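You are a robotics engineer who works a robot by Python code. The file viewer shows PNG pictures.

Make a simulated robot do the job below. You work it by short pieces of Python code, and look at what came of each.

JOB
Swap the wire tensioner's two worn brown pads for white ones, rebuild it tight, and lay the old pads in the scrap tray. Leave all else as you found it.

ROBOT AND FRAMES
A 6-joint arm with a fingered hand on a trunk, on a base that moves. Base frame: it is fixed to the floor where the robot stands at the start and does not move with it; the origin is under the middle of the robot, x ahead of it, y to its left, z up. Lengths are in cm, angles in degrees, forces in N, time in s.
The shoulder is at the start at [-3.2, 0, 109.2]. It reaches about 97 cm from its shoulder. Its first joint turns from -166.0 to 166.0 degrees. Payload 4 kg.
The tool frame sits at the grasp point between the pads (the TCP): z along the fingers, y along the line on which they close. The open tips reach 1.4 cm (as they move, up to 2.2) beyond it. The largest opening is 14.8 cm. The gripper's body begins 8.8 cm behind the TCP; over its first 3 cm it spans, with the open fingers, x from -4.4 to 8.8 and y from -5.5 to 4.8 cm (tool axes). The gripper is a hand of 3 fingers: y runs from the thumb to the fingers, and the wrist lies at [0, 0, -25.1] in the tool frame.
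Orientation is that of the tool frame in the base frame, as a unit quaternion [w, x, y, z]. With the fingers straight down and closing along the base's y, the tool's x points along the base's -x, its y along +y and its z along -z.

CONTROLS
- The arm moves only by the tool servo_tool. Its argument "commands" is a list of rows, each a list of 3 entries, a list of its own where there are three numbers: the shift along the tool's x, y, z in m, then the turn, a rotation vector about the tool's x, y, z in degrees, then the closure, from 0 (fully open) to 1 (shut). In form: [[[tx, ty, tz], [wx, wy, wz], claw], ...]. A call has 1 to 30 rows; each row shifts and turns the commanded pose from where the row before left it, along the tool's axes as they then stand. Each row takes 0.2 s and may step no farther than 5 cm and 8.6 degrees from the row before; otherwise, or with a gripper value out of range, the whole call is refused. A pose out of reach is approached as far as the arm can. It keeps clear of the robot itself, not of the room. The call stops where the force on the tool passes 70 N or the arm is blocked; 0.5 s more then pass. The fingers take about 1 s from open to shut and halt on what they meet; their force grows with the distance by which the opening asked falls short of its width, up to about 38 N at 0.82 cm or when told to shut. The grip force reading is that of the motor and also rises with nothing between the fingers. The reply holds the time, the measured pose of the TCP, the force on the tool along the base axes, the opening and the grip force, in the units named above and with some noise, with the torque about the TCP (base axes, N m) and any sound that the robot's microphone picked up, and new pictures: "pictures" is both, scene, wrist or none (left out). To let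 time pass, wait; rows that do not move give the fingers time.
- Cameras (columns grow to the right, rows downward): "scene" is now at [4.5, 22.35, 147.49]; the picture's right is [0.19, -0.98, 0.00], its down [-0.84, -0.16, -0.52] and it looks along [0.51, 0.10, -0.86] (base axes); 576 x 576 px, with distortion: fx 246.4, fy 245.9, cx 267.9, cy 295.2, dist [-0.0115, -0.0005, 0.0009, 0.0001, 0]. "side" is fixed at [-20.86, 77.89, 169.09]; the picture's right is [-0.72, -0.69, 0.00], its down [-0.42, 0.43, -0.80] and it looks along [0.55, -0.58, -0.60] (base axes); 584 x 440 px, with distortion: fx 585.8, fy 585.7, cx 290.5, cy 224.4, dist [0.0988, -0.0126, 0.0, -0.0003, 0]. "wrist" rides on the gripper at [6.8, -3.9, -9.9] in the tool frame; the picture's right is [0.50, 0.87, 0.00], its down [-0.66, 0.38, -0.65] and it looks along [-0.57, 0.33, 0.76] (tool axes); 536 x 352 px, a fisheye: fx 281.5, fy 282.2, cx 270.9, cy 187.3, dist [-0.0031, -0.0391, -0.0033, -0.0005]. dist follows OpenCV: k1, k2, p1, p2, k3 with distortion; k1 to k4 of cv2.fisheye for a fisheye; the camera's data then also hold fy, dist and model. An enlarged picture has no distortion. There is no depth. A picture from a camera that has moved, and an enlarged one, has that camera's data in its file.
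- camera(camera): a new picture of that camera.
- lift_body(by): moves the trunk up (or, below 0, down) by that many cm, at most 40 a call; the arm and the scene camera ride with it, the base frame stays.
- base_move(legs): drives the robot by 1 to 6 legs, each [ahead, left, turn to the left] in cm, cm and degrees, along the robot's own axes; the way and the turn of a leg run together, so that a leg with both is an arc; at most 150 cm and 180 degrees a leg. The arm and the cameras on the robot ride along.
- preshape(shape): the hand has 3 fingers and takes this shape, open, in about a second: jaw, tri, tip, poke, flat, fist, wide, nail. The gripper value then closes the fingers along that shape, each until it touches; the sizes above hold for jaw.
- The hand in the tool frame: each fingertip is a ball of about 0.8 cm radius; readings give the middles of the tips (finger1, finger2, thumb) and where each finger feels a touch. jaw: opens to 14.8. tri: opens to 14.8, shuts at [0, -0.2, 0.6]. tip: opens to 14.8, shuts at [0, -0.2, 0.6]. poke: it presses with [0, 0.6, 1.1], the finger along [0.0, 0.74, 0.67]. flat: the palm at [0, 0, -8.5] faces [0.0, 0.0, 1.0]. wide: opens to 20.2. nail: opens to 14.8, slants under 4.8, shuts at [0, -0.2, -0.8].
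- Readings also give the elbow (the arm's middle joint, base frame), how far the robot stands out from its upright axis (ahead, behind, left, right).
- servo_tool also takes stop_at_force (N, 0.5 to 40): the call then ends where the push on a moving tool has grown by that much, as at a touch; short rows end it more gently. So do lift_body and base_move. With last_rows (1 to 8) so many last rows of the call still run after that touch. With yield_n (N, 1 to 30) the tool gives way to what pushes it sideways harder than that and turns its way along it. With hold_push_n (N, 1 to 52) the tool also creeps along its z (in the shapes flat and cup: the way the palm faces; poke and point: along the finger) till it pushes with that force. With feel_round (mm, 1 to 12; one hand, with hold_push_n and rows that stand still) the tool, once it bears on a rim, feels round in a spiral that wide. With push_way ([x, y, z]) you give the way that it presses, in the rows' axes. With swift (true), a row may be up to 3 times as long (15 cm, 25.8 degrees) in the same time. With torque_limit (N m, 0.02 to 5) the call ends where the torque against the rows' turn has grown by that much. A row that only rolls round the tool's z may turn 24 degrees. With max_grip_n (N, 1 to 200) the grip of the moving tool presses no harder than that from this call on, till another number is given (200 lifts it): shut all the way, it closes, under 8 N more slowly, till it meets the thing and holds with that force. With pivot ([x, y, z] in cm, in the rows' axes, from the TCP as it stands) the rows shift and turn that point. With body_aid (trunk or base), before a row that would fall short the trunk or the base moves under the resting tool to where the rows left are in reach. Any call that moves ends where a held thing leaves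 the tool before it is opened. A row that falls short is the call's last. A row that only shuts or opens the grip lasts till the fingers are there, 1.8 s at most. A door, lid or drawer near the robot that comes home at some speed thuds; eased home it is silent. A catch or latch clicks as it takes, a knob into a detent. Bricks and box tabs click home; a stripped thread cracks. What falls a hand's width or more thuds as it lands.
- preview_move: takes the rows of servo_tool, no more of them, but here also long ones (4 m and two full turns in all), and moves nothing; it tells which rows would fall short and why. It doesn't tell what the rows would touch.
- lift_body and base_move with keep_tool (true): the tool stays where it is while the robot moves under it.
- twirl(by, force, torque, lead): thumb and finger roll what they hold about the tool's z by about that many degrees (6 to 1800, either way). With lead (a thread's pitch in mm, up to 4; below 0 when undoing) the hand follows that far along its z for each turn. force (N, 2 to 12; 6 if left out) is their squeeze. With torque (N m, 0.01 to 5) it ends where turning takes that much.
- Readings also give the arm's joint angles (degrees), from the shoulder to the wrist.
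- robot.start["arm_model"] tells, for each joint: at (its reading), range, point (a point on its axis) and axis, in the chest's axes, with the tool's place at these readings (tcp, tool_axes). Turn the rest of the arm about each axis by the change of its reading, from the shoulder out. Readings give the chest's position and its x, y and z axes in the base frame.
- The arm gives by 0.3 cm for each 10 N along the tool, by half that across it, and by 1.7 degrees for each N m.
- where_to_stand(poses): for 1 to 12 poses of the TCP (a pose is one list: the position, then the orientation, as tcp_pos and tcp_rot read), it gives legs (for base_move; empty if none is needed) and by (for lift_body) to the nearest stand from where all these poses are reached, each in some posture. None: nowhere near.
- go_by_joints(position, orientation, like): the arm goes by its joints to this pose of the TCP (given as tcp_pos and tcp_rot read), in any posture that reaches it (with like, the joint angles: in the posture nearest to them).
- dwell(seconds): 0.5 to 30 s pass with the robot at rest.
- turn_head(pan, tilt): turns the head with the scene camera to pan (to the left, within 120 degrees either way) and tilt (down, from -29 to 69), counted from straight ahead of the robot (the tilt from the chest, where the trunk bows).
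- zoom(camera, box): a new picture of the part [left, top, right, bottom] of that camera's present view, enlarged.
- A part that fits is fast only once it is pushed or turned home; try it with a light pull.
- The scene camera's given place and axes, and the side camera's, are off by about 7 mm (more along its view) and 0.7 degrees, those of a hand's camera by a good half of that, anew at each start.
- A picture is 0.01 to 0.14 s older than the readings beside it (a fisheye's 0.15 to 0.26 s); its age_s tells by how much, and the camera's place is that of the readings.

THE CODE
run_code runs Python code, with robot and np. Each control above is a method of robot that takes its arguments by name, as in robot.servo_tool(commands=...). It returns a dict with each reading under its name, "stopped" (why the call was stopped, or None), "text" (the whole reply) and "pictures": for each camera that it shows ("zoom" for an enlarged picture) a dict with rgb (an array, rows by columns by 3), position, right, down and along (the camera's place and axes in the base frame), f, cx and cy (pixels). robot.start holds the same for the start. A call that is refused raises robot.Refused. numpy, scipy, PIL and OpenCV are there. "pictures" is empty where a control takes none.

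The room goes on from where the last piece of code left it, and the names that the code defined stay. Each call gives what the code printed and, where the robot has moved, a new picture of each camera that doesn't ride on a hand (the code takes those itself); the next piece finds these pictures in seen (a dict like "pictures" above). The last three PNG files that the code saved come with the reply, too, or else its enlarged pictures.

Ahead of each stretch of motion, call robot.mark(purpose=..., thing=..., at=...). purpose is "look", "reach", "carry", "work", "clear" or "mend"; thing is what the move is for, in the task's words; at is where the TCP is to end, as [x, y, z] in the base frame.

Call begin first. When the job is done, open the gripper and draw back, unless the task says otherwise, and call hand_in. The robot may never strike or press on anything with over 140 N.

Request:
begin()

```text
The code runs in /workdir/runs/start0.
time: 0.0
tcp_pos: [33.28, -22.67, 105.74]
tcp_rot: [0.0, 0.0, 1.0, 0.0]
contact_force: [0.0, 0.3, 0.5]
torque: [-0.03, -0.02, -0.01]
finger_gap: 14.81
grasp_force: 0.1
shape: jaw
fingertips: [[7.03, 4.05, 0.58], [-7.08, 4.08, 0.63], [-0.05, -8.24, 0.52]]
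joint angles: [34.8, 4.0, 0.0, 108.9, 6.0, 59.7, -127.5]
elbow: [8.06, -3.6, 145.31]
trunk travel left (down, up): [-24.5, 7.2]
robot x, y, heading: [-0.09, -0.27, 0.3]
stands out: [41.6, 29.5, 34.1, 31.8]
chest position: [-6.23, 0.14, 109.67]
chest axes: [[0.9875, 0.0, -0.1578], [0.0, 1.0, 0.0], [0.1578, 0.0, 0.9875]]
head pan, tilt: [10.7, 58.8]
at 0 s; pictures: scene, side
```

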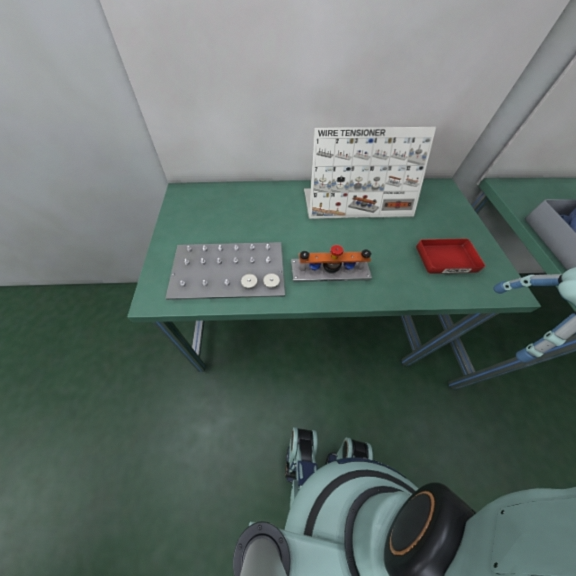

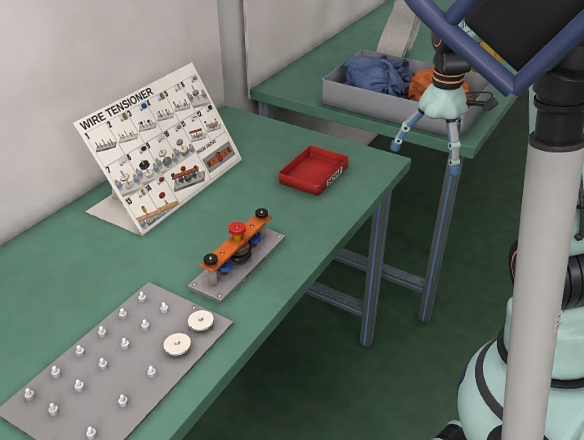

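```python
from PIL import Image
import json
print(robot.start.keys())
print(robot.start['arm_model'])
def save(p,name):
    Image.fromarray(p['rgb']).save(name)
r=robot.zoom(camera='scene',box=[300,120,440,225]); z1=r['pictures']['zoom']; print(r['text']); print(z1['rgb'].shape)
save(z1,'a.png')
r=robot.zoom(camera='scene',box=[285,215,385,295]); z2=r['pictures']['zoom']; save(z2,'b.png')
r=robot.zoom(camera='side',box=[180,195,300,310]); z3=r['pictures']['zoom']; save(z3,'c.png')
print({k:v for k,v in z3.items() if k!='rgb'})
```

```text
dict_keys(['stopped', 'text', 'time', 'tcp_pos', 'tcp_rot', 'contact_force', 'torque', 'finger_gap', 'grasp_force', 'shape', 'fingertips', 'joint angles', 'elbow', 'trunk travel left (down, up)', 'robot x, y, heading', 'stands out', 'chest position', 'chest axes', 'head pan, tilt', 'pictures', 'arm_model'])
{'at': [34.84, 3.98, 0.0, 108.95, 6.0, 59.72, -127.53], 'range': [[-164.0, 164.0], [-84.0, 118.0], [0.0, 0.0], [2.0, 147.0], [-164.0, 164.0], [-115.0, 115.0], [-172.0, 172.0]], 'point': [[3.0, 0.0, -16.75], [3.0, 0.0, 0.0], [3.64, -0.45, 11.2], [8.25, -3.65, 37.09], [17.82, -10.32, 36.28], [35.59, -22.68, 27.12], [36.69, -22.68, 20.21]], 'axis': [[0.0, 0.0, -1.0], [0.5713, 0.8208, 0.0], [0.0, 0.0, 0.0], [0.5713, 0.8208, 0.0], [0.7559, -0.5261, -0.3896], [0.6016, 0.793, 0.0963], [0.1581, 0.0, -0.9874]], 'slides': [False, False, False, False, False, False, False], 'tcp': [39.55, -22.68, 2.37], 'tool_axes': [[-0.9874, 0.0001, -0.1581], [0.0001, 1.0, 0.0], [0.1581, 0.0, -0.9874]]}
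4.05 times; it has an f, cx and cy of its own
(576, 576, 3)
{'position': array([-20.86,  77.89, 169.09]), 'right': array([-0.7218, -0.6921,  0.    ]), 'down': array([-0.4171,  0.4349, -0.798 ]), 'along': array([ 0.5523, -0.576 , -0.6026]), 'f': 2259.4, 'cx': 485.9, 'cy': 113.3, 'age_s': 0.029}
at 0 s; pictures: a.png, b.png, c.png
```

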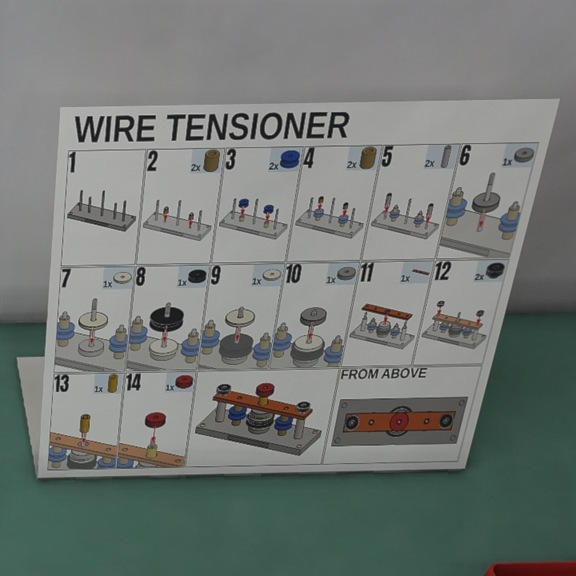

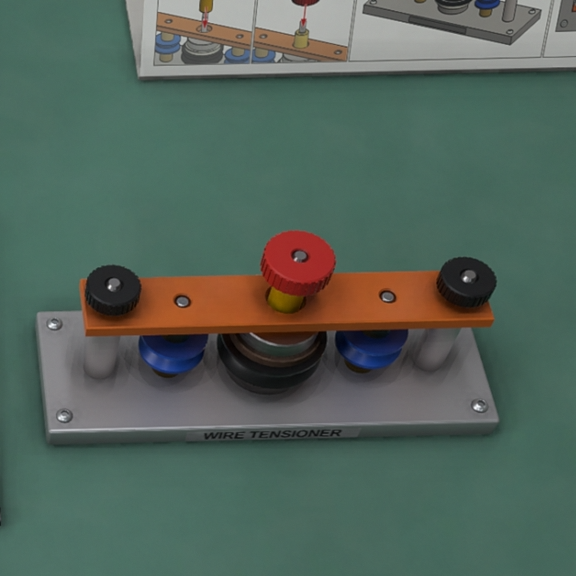

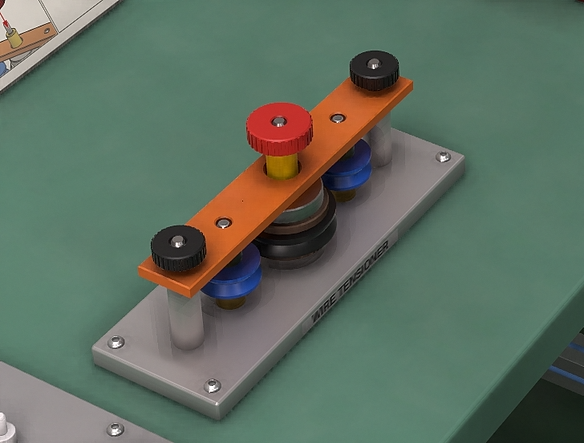

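```python
def Z(cam,box,name=None):
    r=robot.zoom(camera=cam,box=box); p=r['pictures']['zoom']
    if name: save(p,name)
    return p
a=Z('scene',[310,132,375,197],'a.png')
b=Z('scene',[368,130,433,195],'b.png')
c=Z('scene',[308,160,373,225],'c.png')
```

```text
at 0 s; pictures: a.png, b.png, c.png
```

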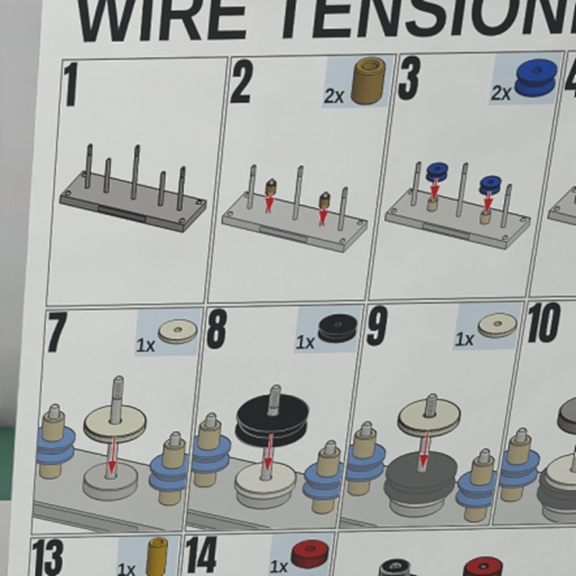

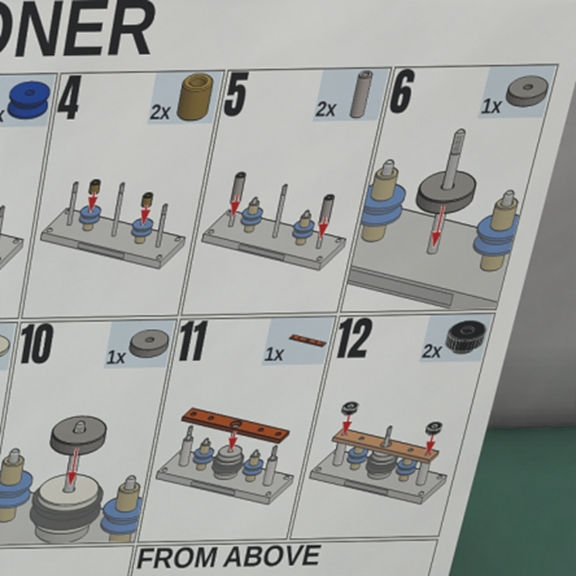

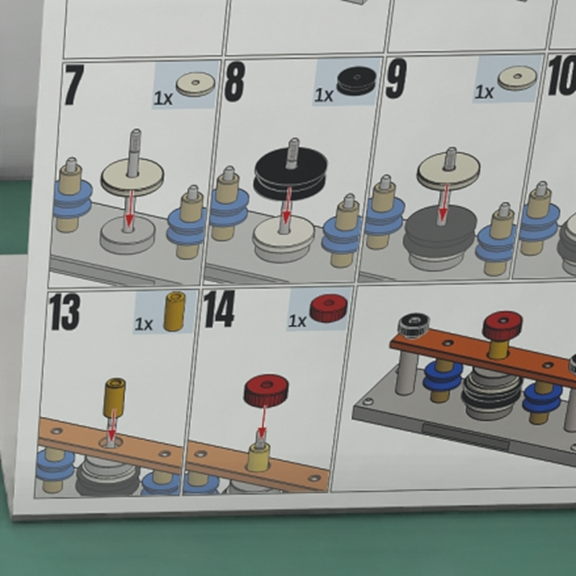

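```python
a=Z('side',[70,60,245,240],'a.png')
b=Z('side',[0,270,240,440],'b.png')
c=Z('scene',[160,210,295,320],'c.png')
```

```text
at 0 s; pictures: a.png, b.png, c.png
```

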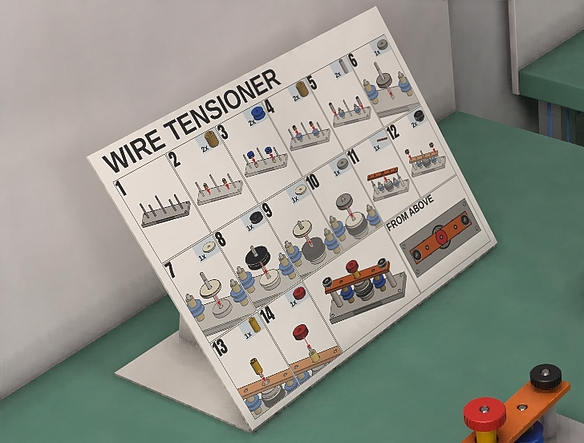

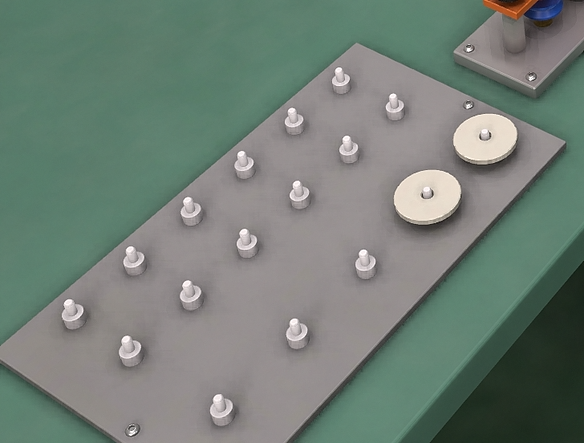

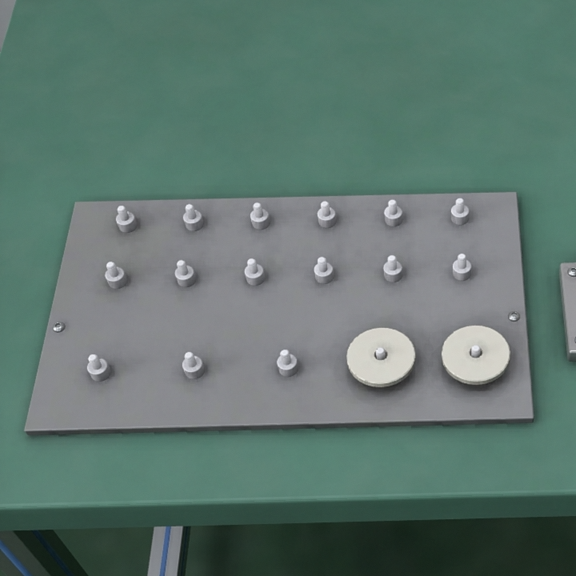

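```python
import cv2
def ray(p,u,v):
    d=np.array(p['along'])+np.array(p['right'])*(u-p['cx'])/p['f']+np.array(p['down'])*(v-p['cy'])/p.get('fy',p['f'])
    return np.array(p['position'],float), d/np.linalg.norm(d)
def tri(*rs):
    A=np.zeros((3,3));b=np.zeros(3)
    for o,d in rs:
        M=np.eye(3)-np.outer(d,d);A+=M;b+=M@o
    x=np.linalg.solve(A,b)
    return x,[float(np.linalg.norm(np.cross(x-o,d))) for o,d in rs]
def onz(p,u,v,z):
    o,d=ray(p,u,v); return o+d*(z-o[2])/d[2]
def proj(p,X):
    d=np.array(X,float)-np.array(p['position']); z=d@np.array(p['along'])
    return np.array([p['cx']+p['f']*(d@np.array(p['right']))/z, p['cy']+p.get('fy',p['f'])*(d@np.array(p['down']))/z])
def up(p,name,s=2,box=None):
    im=Image.fromarray(p['rgb'])
    if box: im=im.crop(box)
    im=im.resize((int(im.width*s),int(im.height*s)),Image.LANCZOS); im.save(name)
S1=Z('scene',[286,218,378,310]); D1=Z('side',[184,200,290,306])
up(S1,'a.png'); up(D1,'b.png')
for p in (S1,D1): print({k:v for k,v in p.items() if k!='rgb'},p['rgb'].shape)
print({k:v for k,v in robot.start['pictures']['scene'].items() if k!='rgb'})
```

```text
{'position': array([  4.5 ,  22.35, 147.49]), 'right': array([ 0.1864, -0.9825,  0.    ]), 'down': array([-0.8402, -0.1595, -0.5182]), 'along': array([ 0.5091,  0.0966, -0.8552]), 'f': 1533.8, 'cx': -112.2, 'cy': 483.7, 'age_s': 0.051} (576, 576, 3)
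{'position': array([-20.86,  77.89, 169.09]), 'right': array([-0.7218, -0.6921,  0.    ]), 'down': array([-0.4171,  0.4349, -0.798 ]), 'along': array([ 0.5523, -0.576 , -0.6026]), 'f': 2449.8, 'cx': 514.8, 'cy': 102.0, 'age_s': 0.029} (443, 584, 3)
{'position': array([  4.5 ,  22.35, 147.49]), 'right': array([ 0.1864, -0.9825,  0.    ]), 'down': array([-0.8402, -0.1595, -0.5182]), 'along': array([ 0.5091,  0.0966, -0.8552]), 'f': 246.4, 'cx': 267.9, 'cy': 295.2, 'fy': 245.9, 'dist': array([-0.0115, -0.0005,  0.0009,  0.0001,  0.    ]), 'model': 'radial', 'age_s': 0.051}
at 0 s; pictures: a.png, b.png
```

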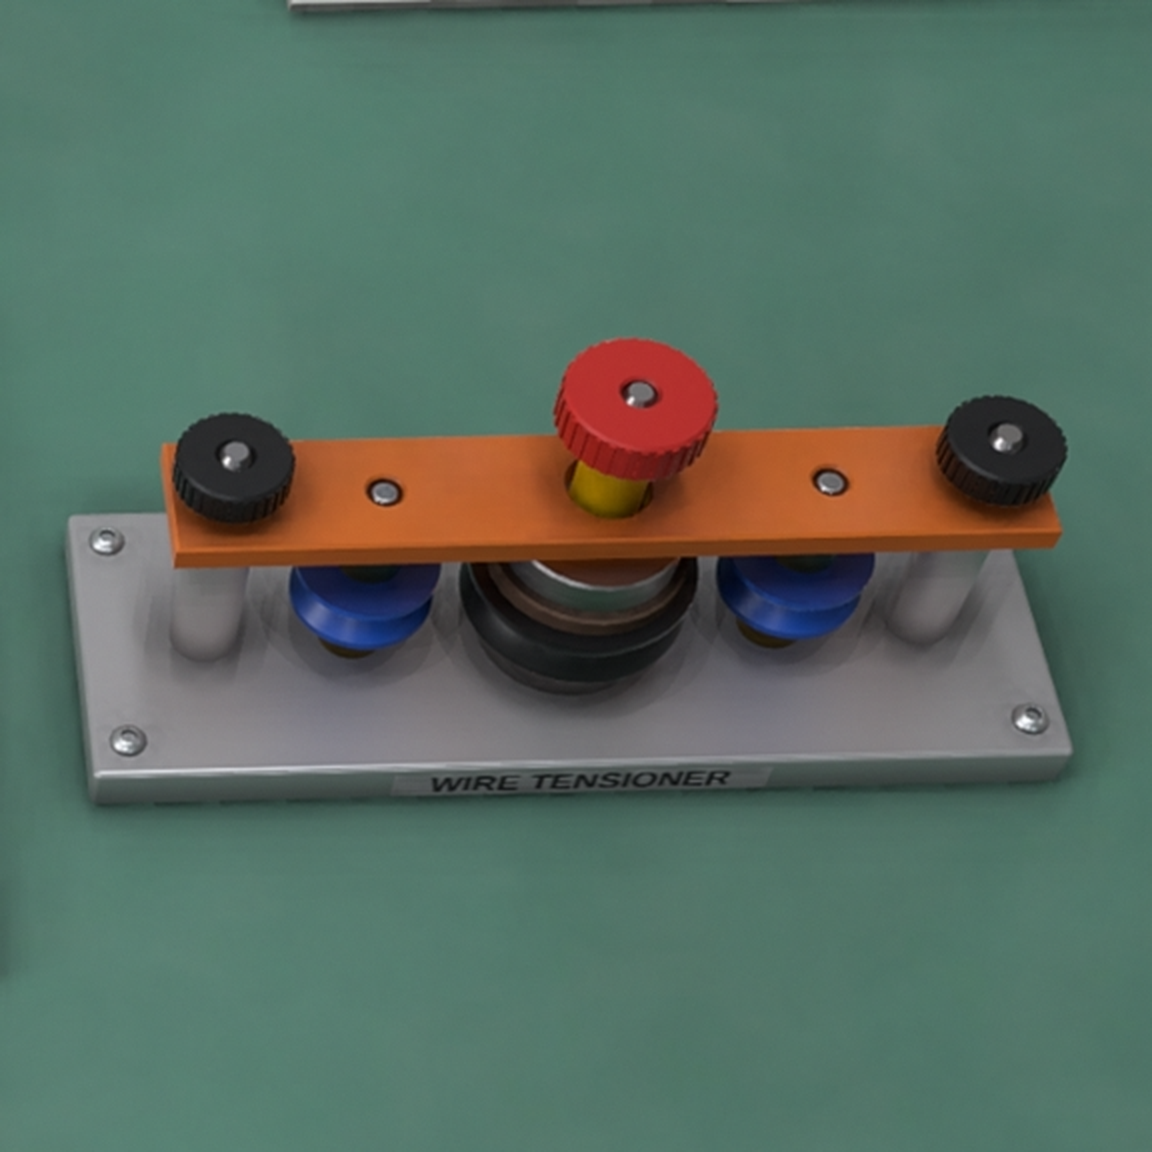

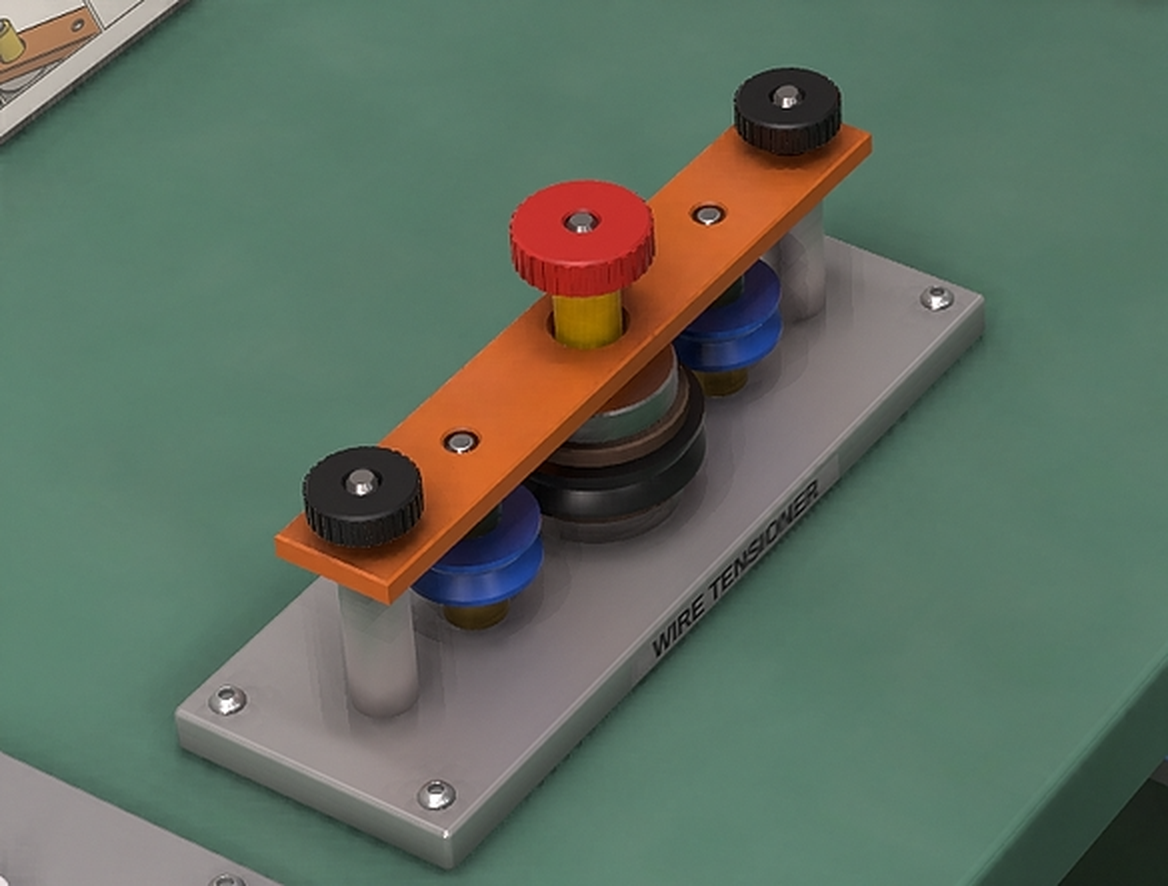

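```python
pts={'red':((639,393),(582,220)),'nutL':((235,454),(361,480)),'nutR':((1008,436),(788,94)),'pinL':((384,492),(460,441)),'pinR':((830,481),(708,214)),
'scrBL':((106,539),(227,697)),'scrFL':((128,738),(436,792)),'scrFR':((1031,715),(936,295)),
'barFL':((175,555),(388,587)),'barBL':((162,445),(276,538)),'barFR':((1061,533),(872,135)),'barFLb':((176,568),(389,604)),
'baseFLb':((95,803),(450,869)),'baseFLt':((95,773),(448,838))}
obs1={}
for k,(a,b) in pts.items():
    ra=ray(S1,a[0]/2,a[1]/2); rb=ray(D1,b[0]/2,b[1]/2); obs1[k]=(ra,rb)
    X,e=tri(ra,rb); print(k,X.round(2),np.round(e,2))
S2=Z('scene',[162,205,292,335]); D2=Z('side',[0,275,240,440])
up(S2,'a.png'); up(D2,'b.png')
D3=Z('side',[375,90,495,190]); up(D3,'c.png')
```

```text
red [59.75 10.88 89.62] [0.28 0.28]
nutL [57.64 20.51 87.65] [0.28 0.28]
nutR [62.01  1.13 87.56] [0.29 0.29]
pinL [58.54 16.53 86.02] [0.3 0.3]
pinR [61.13  5.14 85.95] [0.29 0.29]
scrBL [60.43 23.51 80.29] [0.33 0.33]
scrFL [53.69 22.04 80.33] [0.31 0.31]
scrFR [59.16 -1.9  80.14] [0.32 0.32]
barFL [55.45 21.61 86.04] [0.3 0.3]
barBL [59.01 22.38 86.04] [0.28 0.28]
barFR [60.54 -0.74 85.88] [0.29 0.29]
barFLb [55.61 21.52 85.32] [0.29 0.29]
baseFLb [52.57 22.64 78.72] [0.34 0.34]
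baseFLt [52.49 22.75 80.06] [0.24 0.24]
at 0 s; pictures: a.png, b.png, c.png
```

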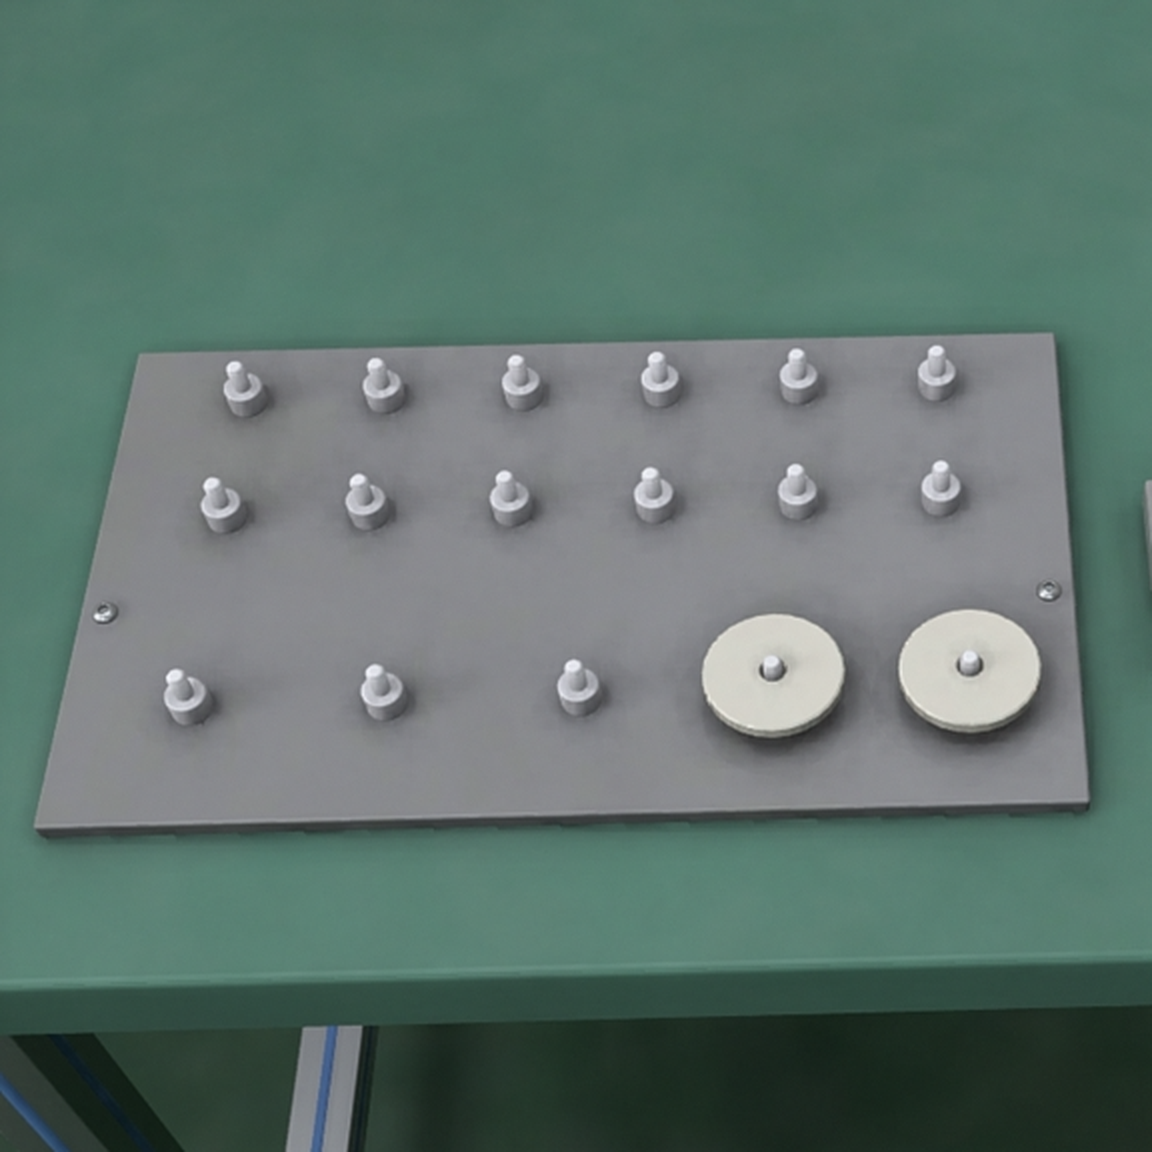

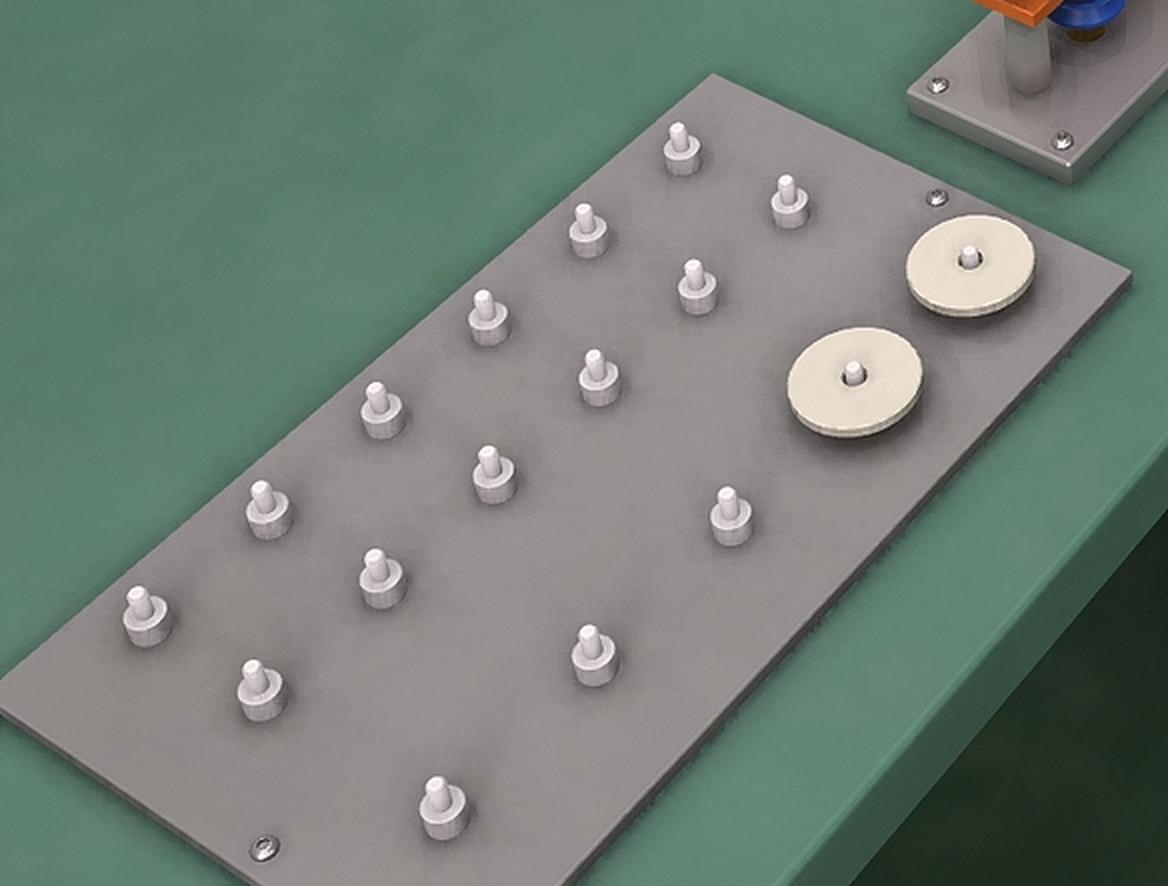

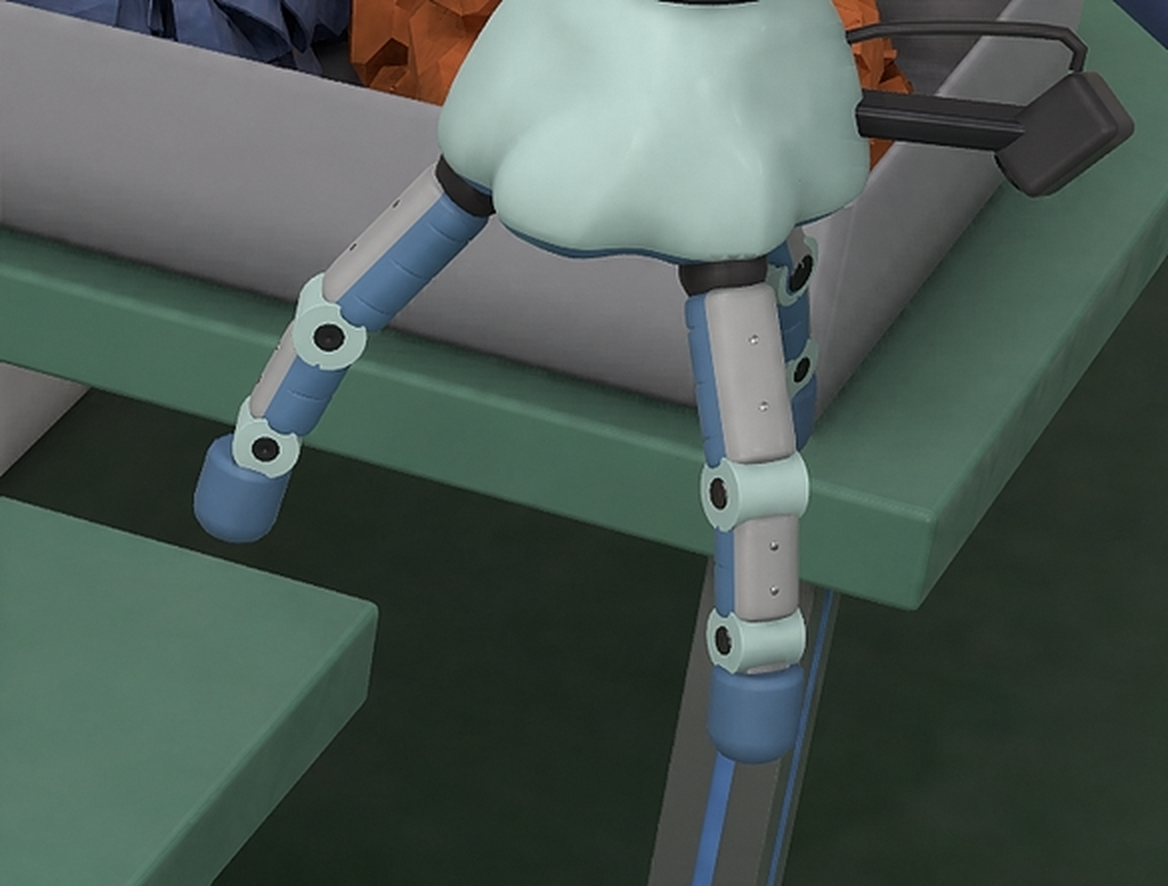

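```python
pp={'A1':((936,351),(679,128)),'A2':((797,355),(584,209)),'A3':((656,358),(484,295)),'A4':((516,361),(375,387)),'A5':((376,365),(261,486)),'A6':((235,368),(137,592)),
'B1':((940,467),(785,180)),'B2':((795,470),(694,265)),'B3':((650,474),(595,355)),'B4':((504,477),(488,452)),'B5':((359,481),(374,554)),'B6':((211,485),(252,666)),
'C1':((970,656),(968,251)),'C2':((772,661),(853,367)),'C3':((573,666),(727,493)),'C4':((375,671),(588,631)),'C5':((175,676),(437,783)),
'bscrR':((1049,589),(937,196)),'bscrL':((105,611),(264,846)),'bBR':((1053,334),(713,74)),'bFR':((1088,801),(1131,271))}
for k,(a,b) in pp.items():
    ra=ray(S2,a[0]/2,a[1]/2); rb=ray(D2,b[0]/2,b[1]/2); obs1[k]=(ra,rb)
    X,e=tri(ra,rb); print(k,X.round(2),np.round(e,2))
from scipy.spatial.transform import Rotation as Rot
def Rq(q): return Rot.from_quat([q[1],q[2],q[3],q[0]])
def qR(R):
    q=R.as_quat(); return [q[3],q[0],q[1],q[2]]
st=robot.start
for t in st['fingertips']:
    X=np.array(st['tcp_pos'])+Rq(st['tcp_rot']).apply(t); print(X,proj(D3,X)*2)
S3=Z('scene',[480,262,576,375]); up(S3,'a.png')
for t in st['fingertips']:
    X=np.array(st['tcp_pos'])+Rq(st['tcp_rot']).apply(t); print(X,proj(S3,X)*2)
S4=Z('scene',[400,210,500,310]); up(S4,'b.png')
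D4=Z('side',[265,130,365,210]); up(D4,'c.png')
```

```text
A1 [64.91 33.87 81.73] [0.29 0.29]
A2 [63.74 39.39 81.66] [0.31 0.31]
A3 [62.42 44.94 81.76] [0.31 0.31]
A4 [61.28 50.5  81.71] [0.32 0.32]
A5 [60.03 56.01 81.69] [0.32 0.32]
A6 [58.82 61.56 81.69] [0.33 0.33]
B1 [59.04 32.6  81.7 ] [0.32 0.32]
B2 [57.73 38.12 81.77] [0.28 0.28]
B3 [56.5  43.65 81.76] [0.29 0.29]
B4 [55.3  49.21 81.74] [0.29 0.29]
B5 [54.1  54.72 81.74] [0.32 0.32]
B6 [52.79 60.28 81.8 ] [0.32 0.32]
C1 [50.36 29.84 81.68] [0.29 0.29]
C2 [48.71 36.97 81.75] [0.27 0.27]
C3 [47.07 44.1  81.84] [0.27 0.27]
C4 [45.52 51.2  81.81] [0.28 0.28]
C5 [43.88 58.3  81.89] [0.27 0.27]
bscrR [55.46 27.61 79.68] [0.3 0.3]
bscrL [47.55 63.24 79.74] [0.28 0.28]
bBR [68.99 29.61 79.37] [0.33 0.33]
bFR [46.29 24.69 79.55] [0.31 0.31]
[ 26.25 -18.62 105.16] [733.72095408 727.51790048]
[ 40.36 -18.59 105.11] [230.78883531 517.83126595]
[ 33.33 -30.91 105.22] [749.87075086 433.90672003]
[ 26.25 -18.62 105.16] [454.22055642 919.99246868]
[ 40.36 -18.59 105.11] [221.24556513 262.18001568]
[ 33.33 -30.91 105.22] [1044.34632083  673.91316388]
at 0 s; pictures: a.png, b.png, c.png
```

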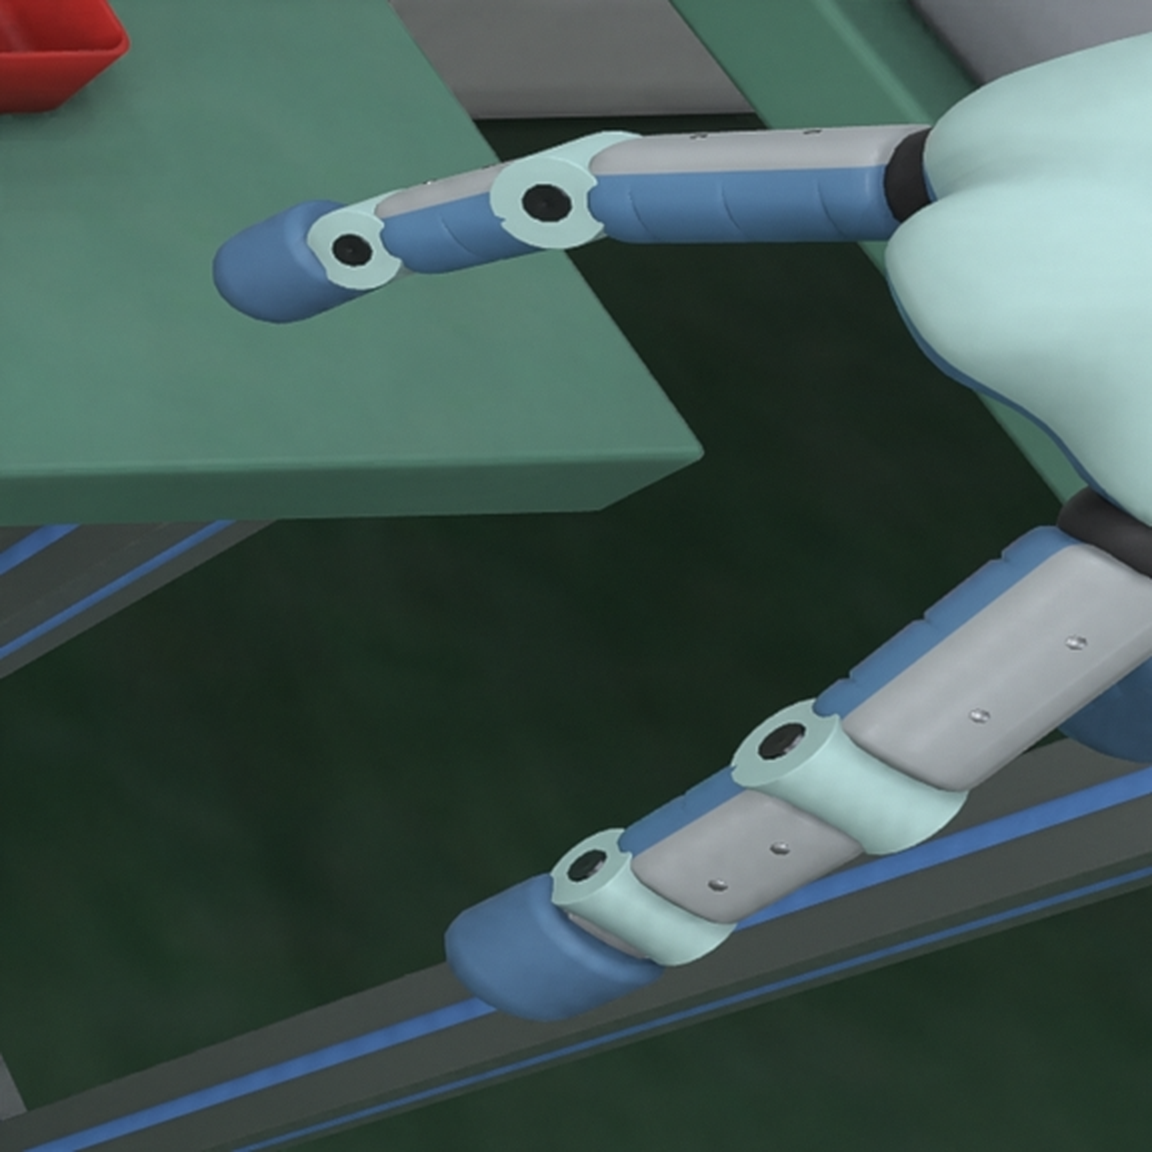

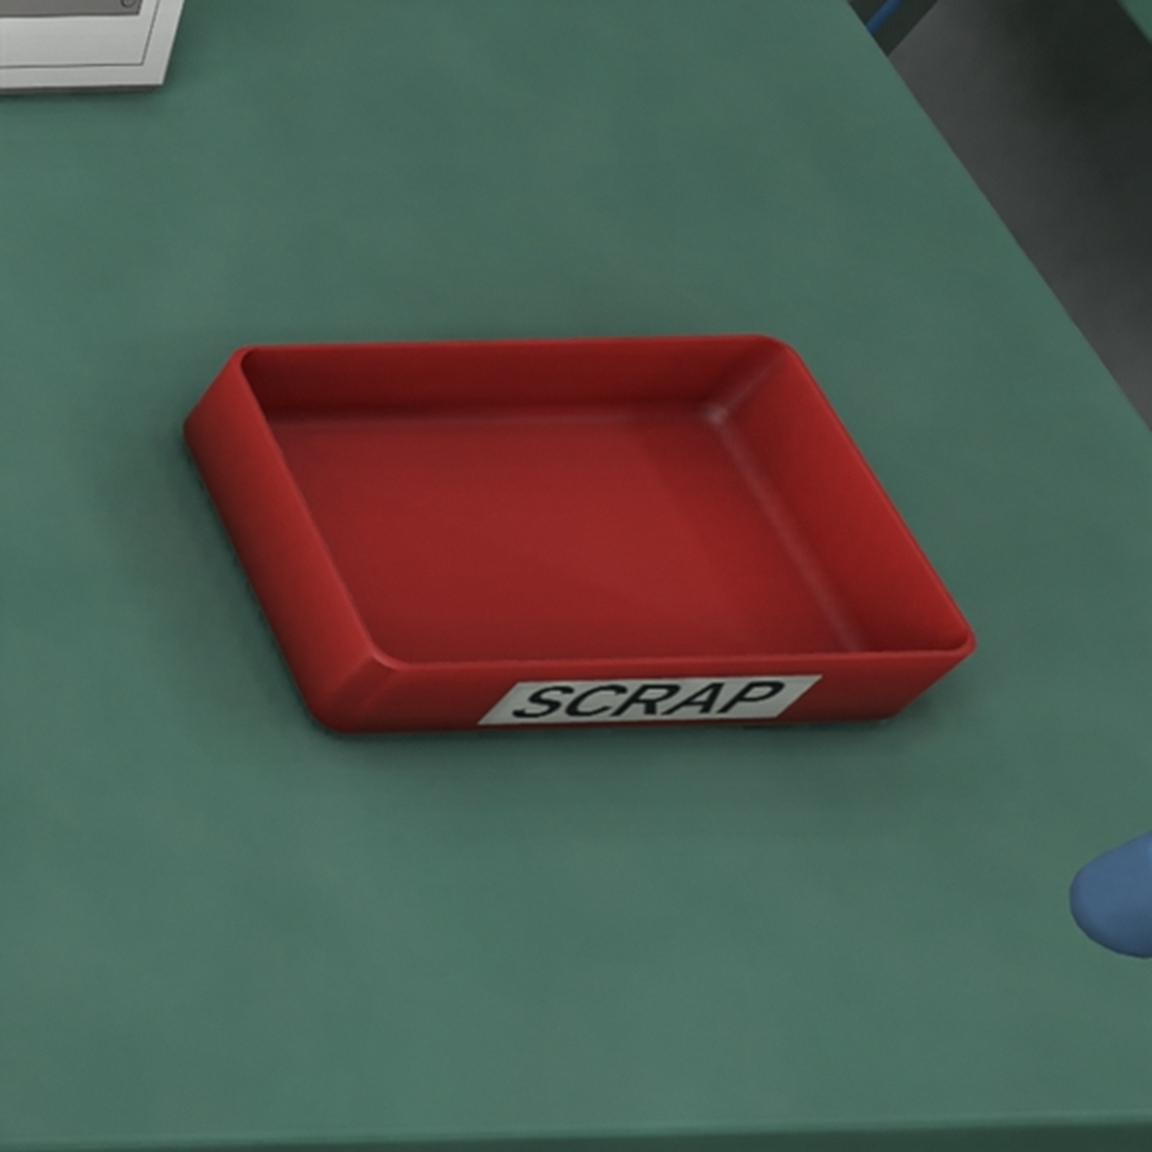

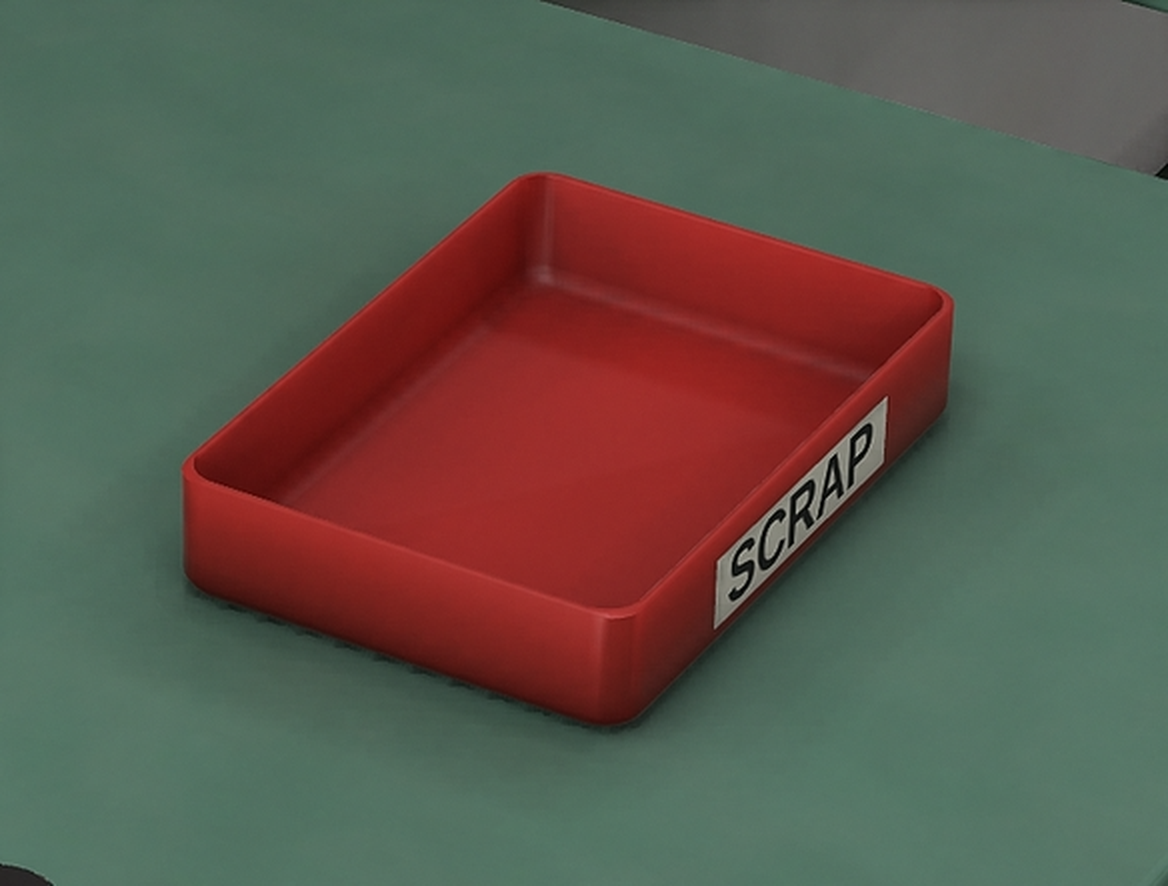

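```python
for k,(a,b) in {'tBL':((240,350),(188,466)),'tBR':((778,338),(535,175)),'tFR':((972,645),(950,298)),'tFL':((383,662),(622,614)),'lab1':((518,683),(716,560)),'lab2':((822,676),(887,398)),'lab3':((479,724),(715,628))}.items():
    ra=ray(S4,a[0]/2,a[1]/2); rb=ray(D4,b[0]/2,b[1]/2); obs1[k]=(ra,rb)
    X,e=tri(ra,rb); print(k,X.round(2),np.round(e,2))
r=robot.camera(camera='wrist'); W=r['pictures']['wrist']; up(W,'a.png'); print({k:v for k,v in W.items() if k!='rgb'})
def Rdown(yaw): return Rot.from_euler('z',yaw,degrees=True)*Rq([0,0,1,0])
for yaw in (12.7,102.7,-77.3):
    q=qR(Rdown(yaw))
    poses=[list(p)+q for p in ([59.75,10.9,96],[59.75,10.9,81],[62,1,88],[65,34,82],[45.5,51,82],[47,44,82],[68,-25,81],[68,-25,92],[50,30,82])]
    r=robot.where_to_stand(poses=poses); print(yaw,r['text'])
```

```text
tBL [ 77.68 -20.59  81.84] [0.32 0.32]
tBR [ 81.77 -38.05  81.51] [0.26 0.26]
tFR [ 69.55 -40.9   81.46] [0.27 0.27]
tFL [ 65.15 -22.99  81.98] [0.32 0.32]
lab1 [ 65.98 -27.51  81.04] [0.35 0.35]
lab2 [ 68.26 -36.88  80.68] [0.31 0.31]
lab3 [ 65.93 -27.53  79.04] [0.35 0.35]
{'position': array([ 26.41, -26.59, 115.65]), 'right': array([-4.992e-01,  8.665e-01, -5.000e-04]), 'down': array([0.6551, 0.3779, 0.6542]), 'along': array([ 0.5671,  0.3263, -0.7563]), 'f': 281.5, 'cx': 270.9, 'cy': 187.3, 'fy': 282.2, 'dist': array([-0.0031, -0.0391, -0.0033, -0.0005]), 'model': 'fisheye', 'age_s': 0.194}
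12.7 legs: [[22.5, 0.0, 0.0]]
by: 0.0
102.7 legs: [[22.5, 7.5, 0.0]]
by: 0.0
-77.3 legs: [[22.5, 0.0, 0.0]]
by: 0.0
at 0 s; pictures: scene, side, a.png
```

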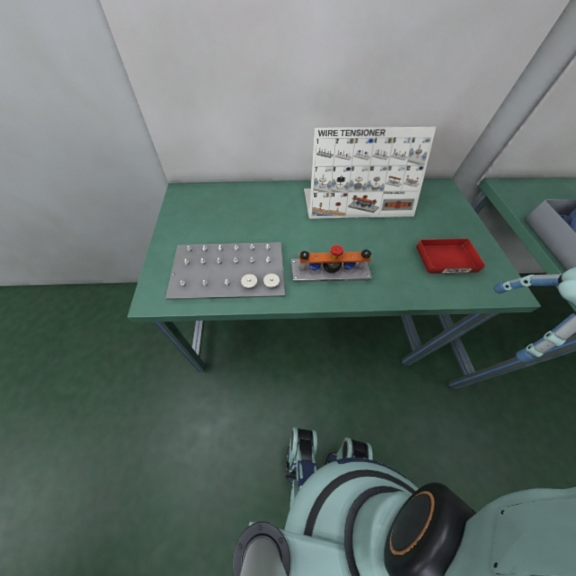

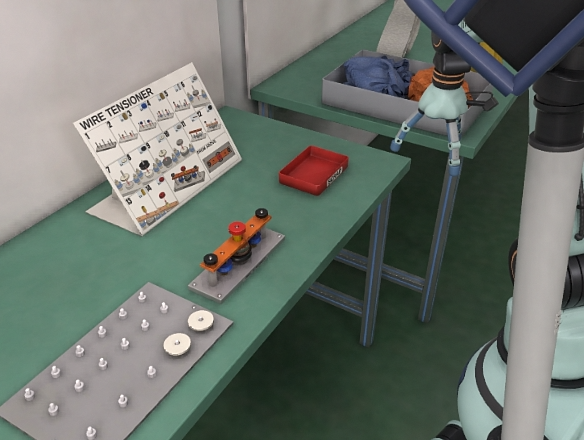

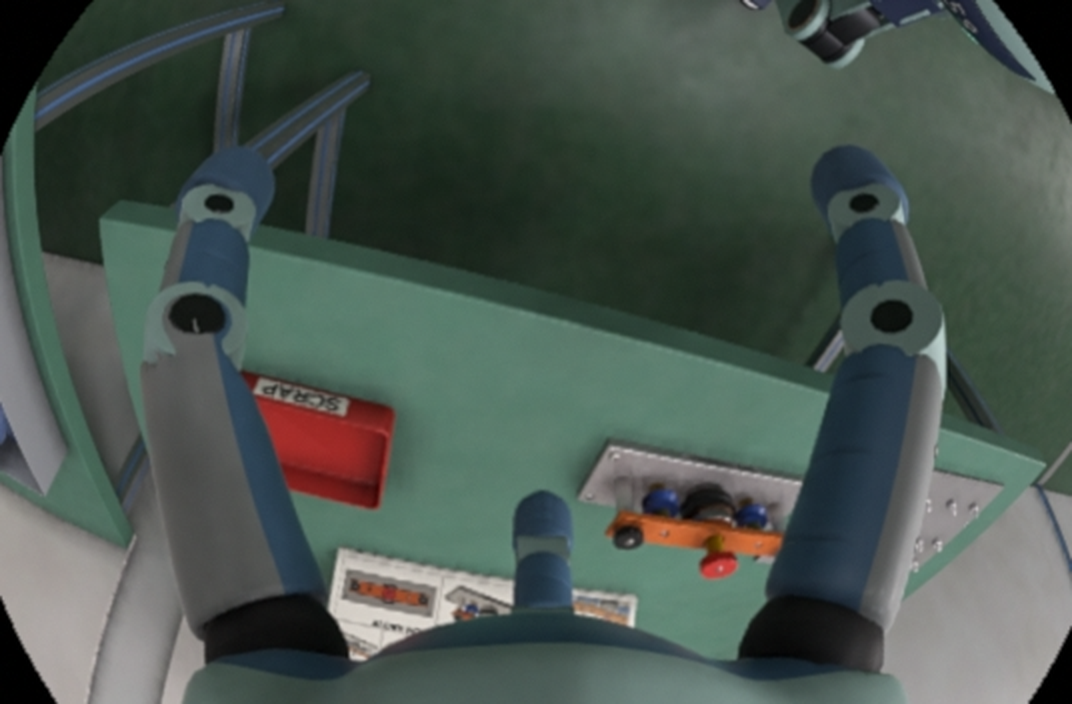

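```python
th=np.radians(12.7); e1=np.array([np.cos(th),np.sin(th),0]); e2=np.array([-np.sin(th),np.cos(th),0])
def fx(X): return np.array([X@e1,X@e2,X[2]]).round(2)
sc=seen['scene']
for n,(u,v,z) in {'edgeL':(128,317,78.7),'edgeR':(540,306,78.7),'foot':(305,429,8),'foot2':(355,438,8),'body':(350,458,60),'legL':(204,370,0),'legR':(405,364,0),'card':(310,218,78.7),'cardR':(414,216,78.7)}.items():
    X=onz(sc,u,v,z); print(n,X.round(1),fx(X))
a=Z('scene',[200,376,400,576],'a.png')
b=Z('side',[400,150,584,440],'b.png')
q=qR(Rdown(-77.3))
for P in ([59.75,10.9,96],[59.75,10.9,81],[62,1,88],[65,34,82],[45.5,51,82],[47,44,82],[73,-30,81],[73,-30,90],[50,30,82]):
    print(P,robot.where_to_stand(poses=[P+q])['text'].replace('\n',' '))
```

```text
edgeL [29.6 71.2 78.7] [44.53 62.98 78.7 ]
edgeR [ 57.6 -55.6  78.7] [ 43.98 -66.95  78.7 ]
foot [14.3  5.4  8. ] [15.15  2.13  8.  ]
foot2 [ 15.  -19.1   8. ] [ 10.44 -21.91   8.  ]
body [ 5.6 -2.2 60. ] [ 4.97 -3.38 60.  ]
legL [34.4 66.5  0. ] [48.15 57.27  0.  ]
legR [ 60.2 -50.6   0. ] [ 47.6 -62.6   0. ]
card [84.4 20.2 78.7] [86.82  1.19 78.7 ]
cardR [ 93.5 -21.1  78.7] [ 86.55 -41.12  78.7 ]
[59.75, 10.9, 96] legs: [[7.5, 0.0, 0.0]] by: 0.0
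[59.75, 10.9, 81] legs: [[7.5, 0.0, 0.0]] by: 0.0
[62, 1, 88] legs: [[7.5, 0.0, 0.0]] by: 0.0
[65, 34, 82] legs: [[15.0, 15.0, 0.0]] by: 0.0
[45.5, 51, 82] legs: [[15.0, 7.5, 0.0]] by: 0.0
[47, 44, 82] legs: [[7.5, 7.5, 0.0]] by: 0.0
[73, -30, 81] legs: [[22.5, -7.5, 0.0]] by: 0.0
[73, -30, 90] legs: [[22.5, -15.0, 0.0]] by: 0.0
[50, 30, 82] legs: [[7.5, 0.0, 0.0]] by: 0.0
at 0 s; pictures: scene, side, a.png, b.png
```

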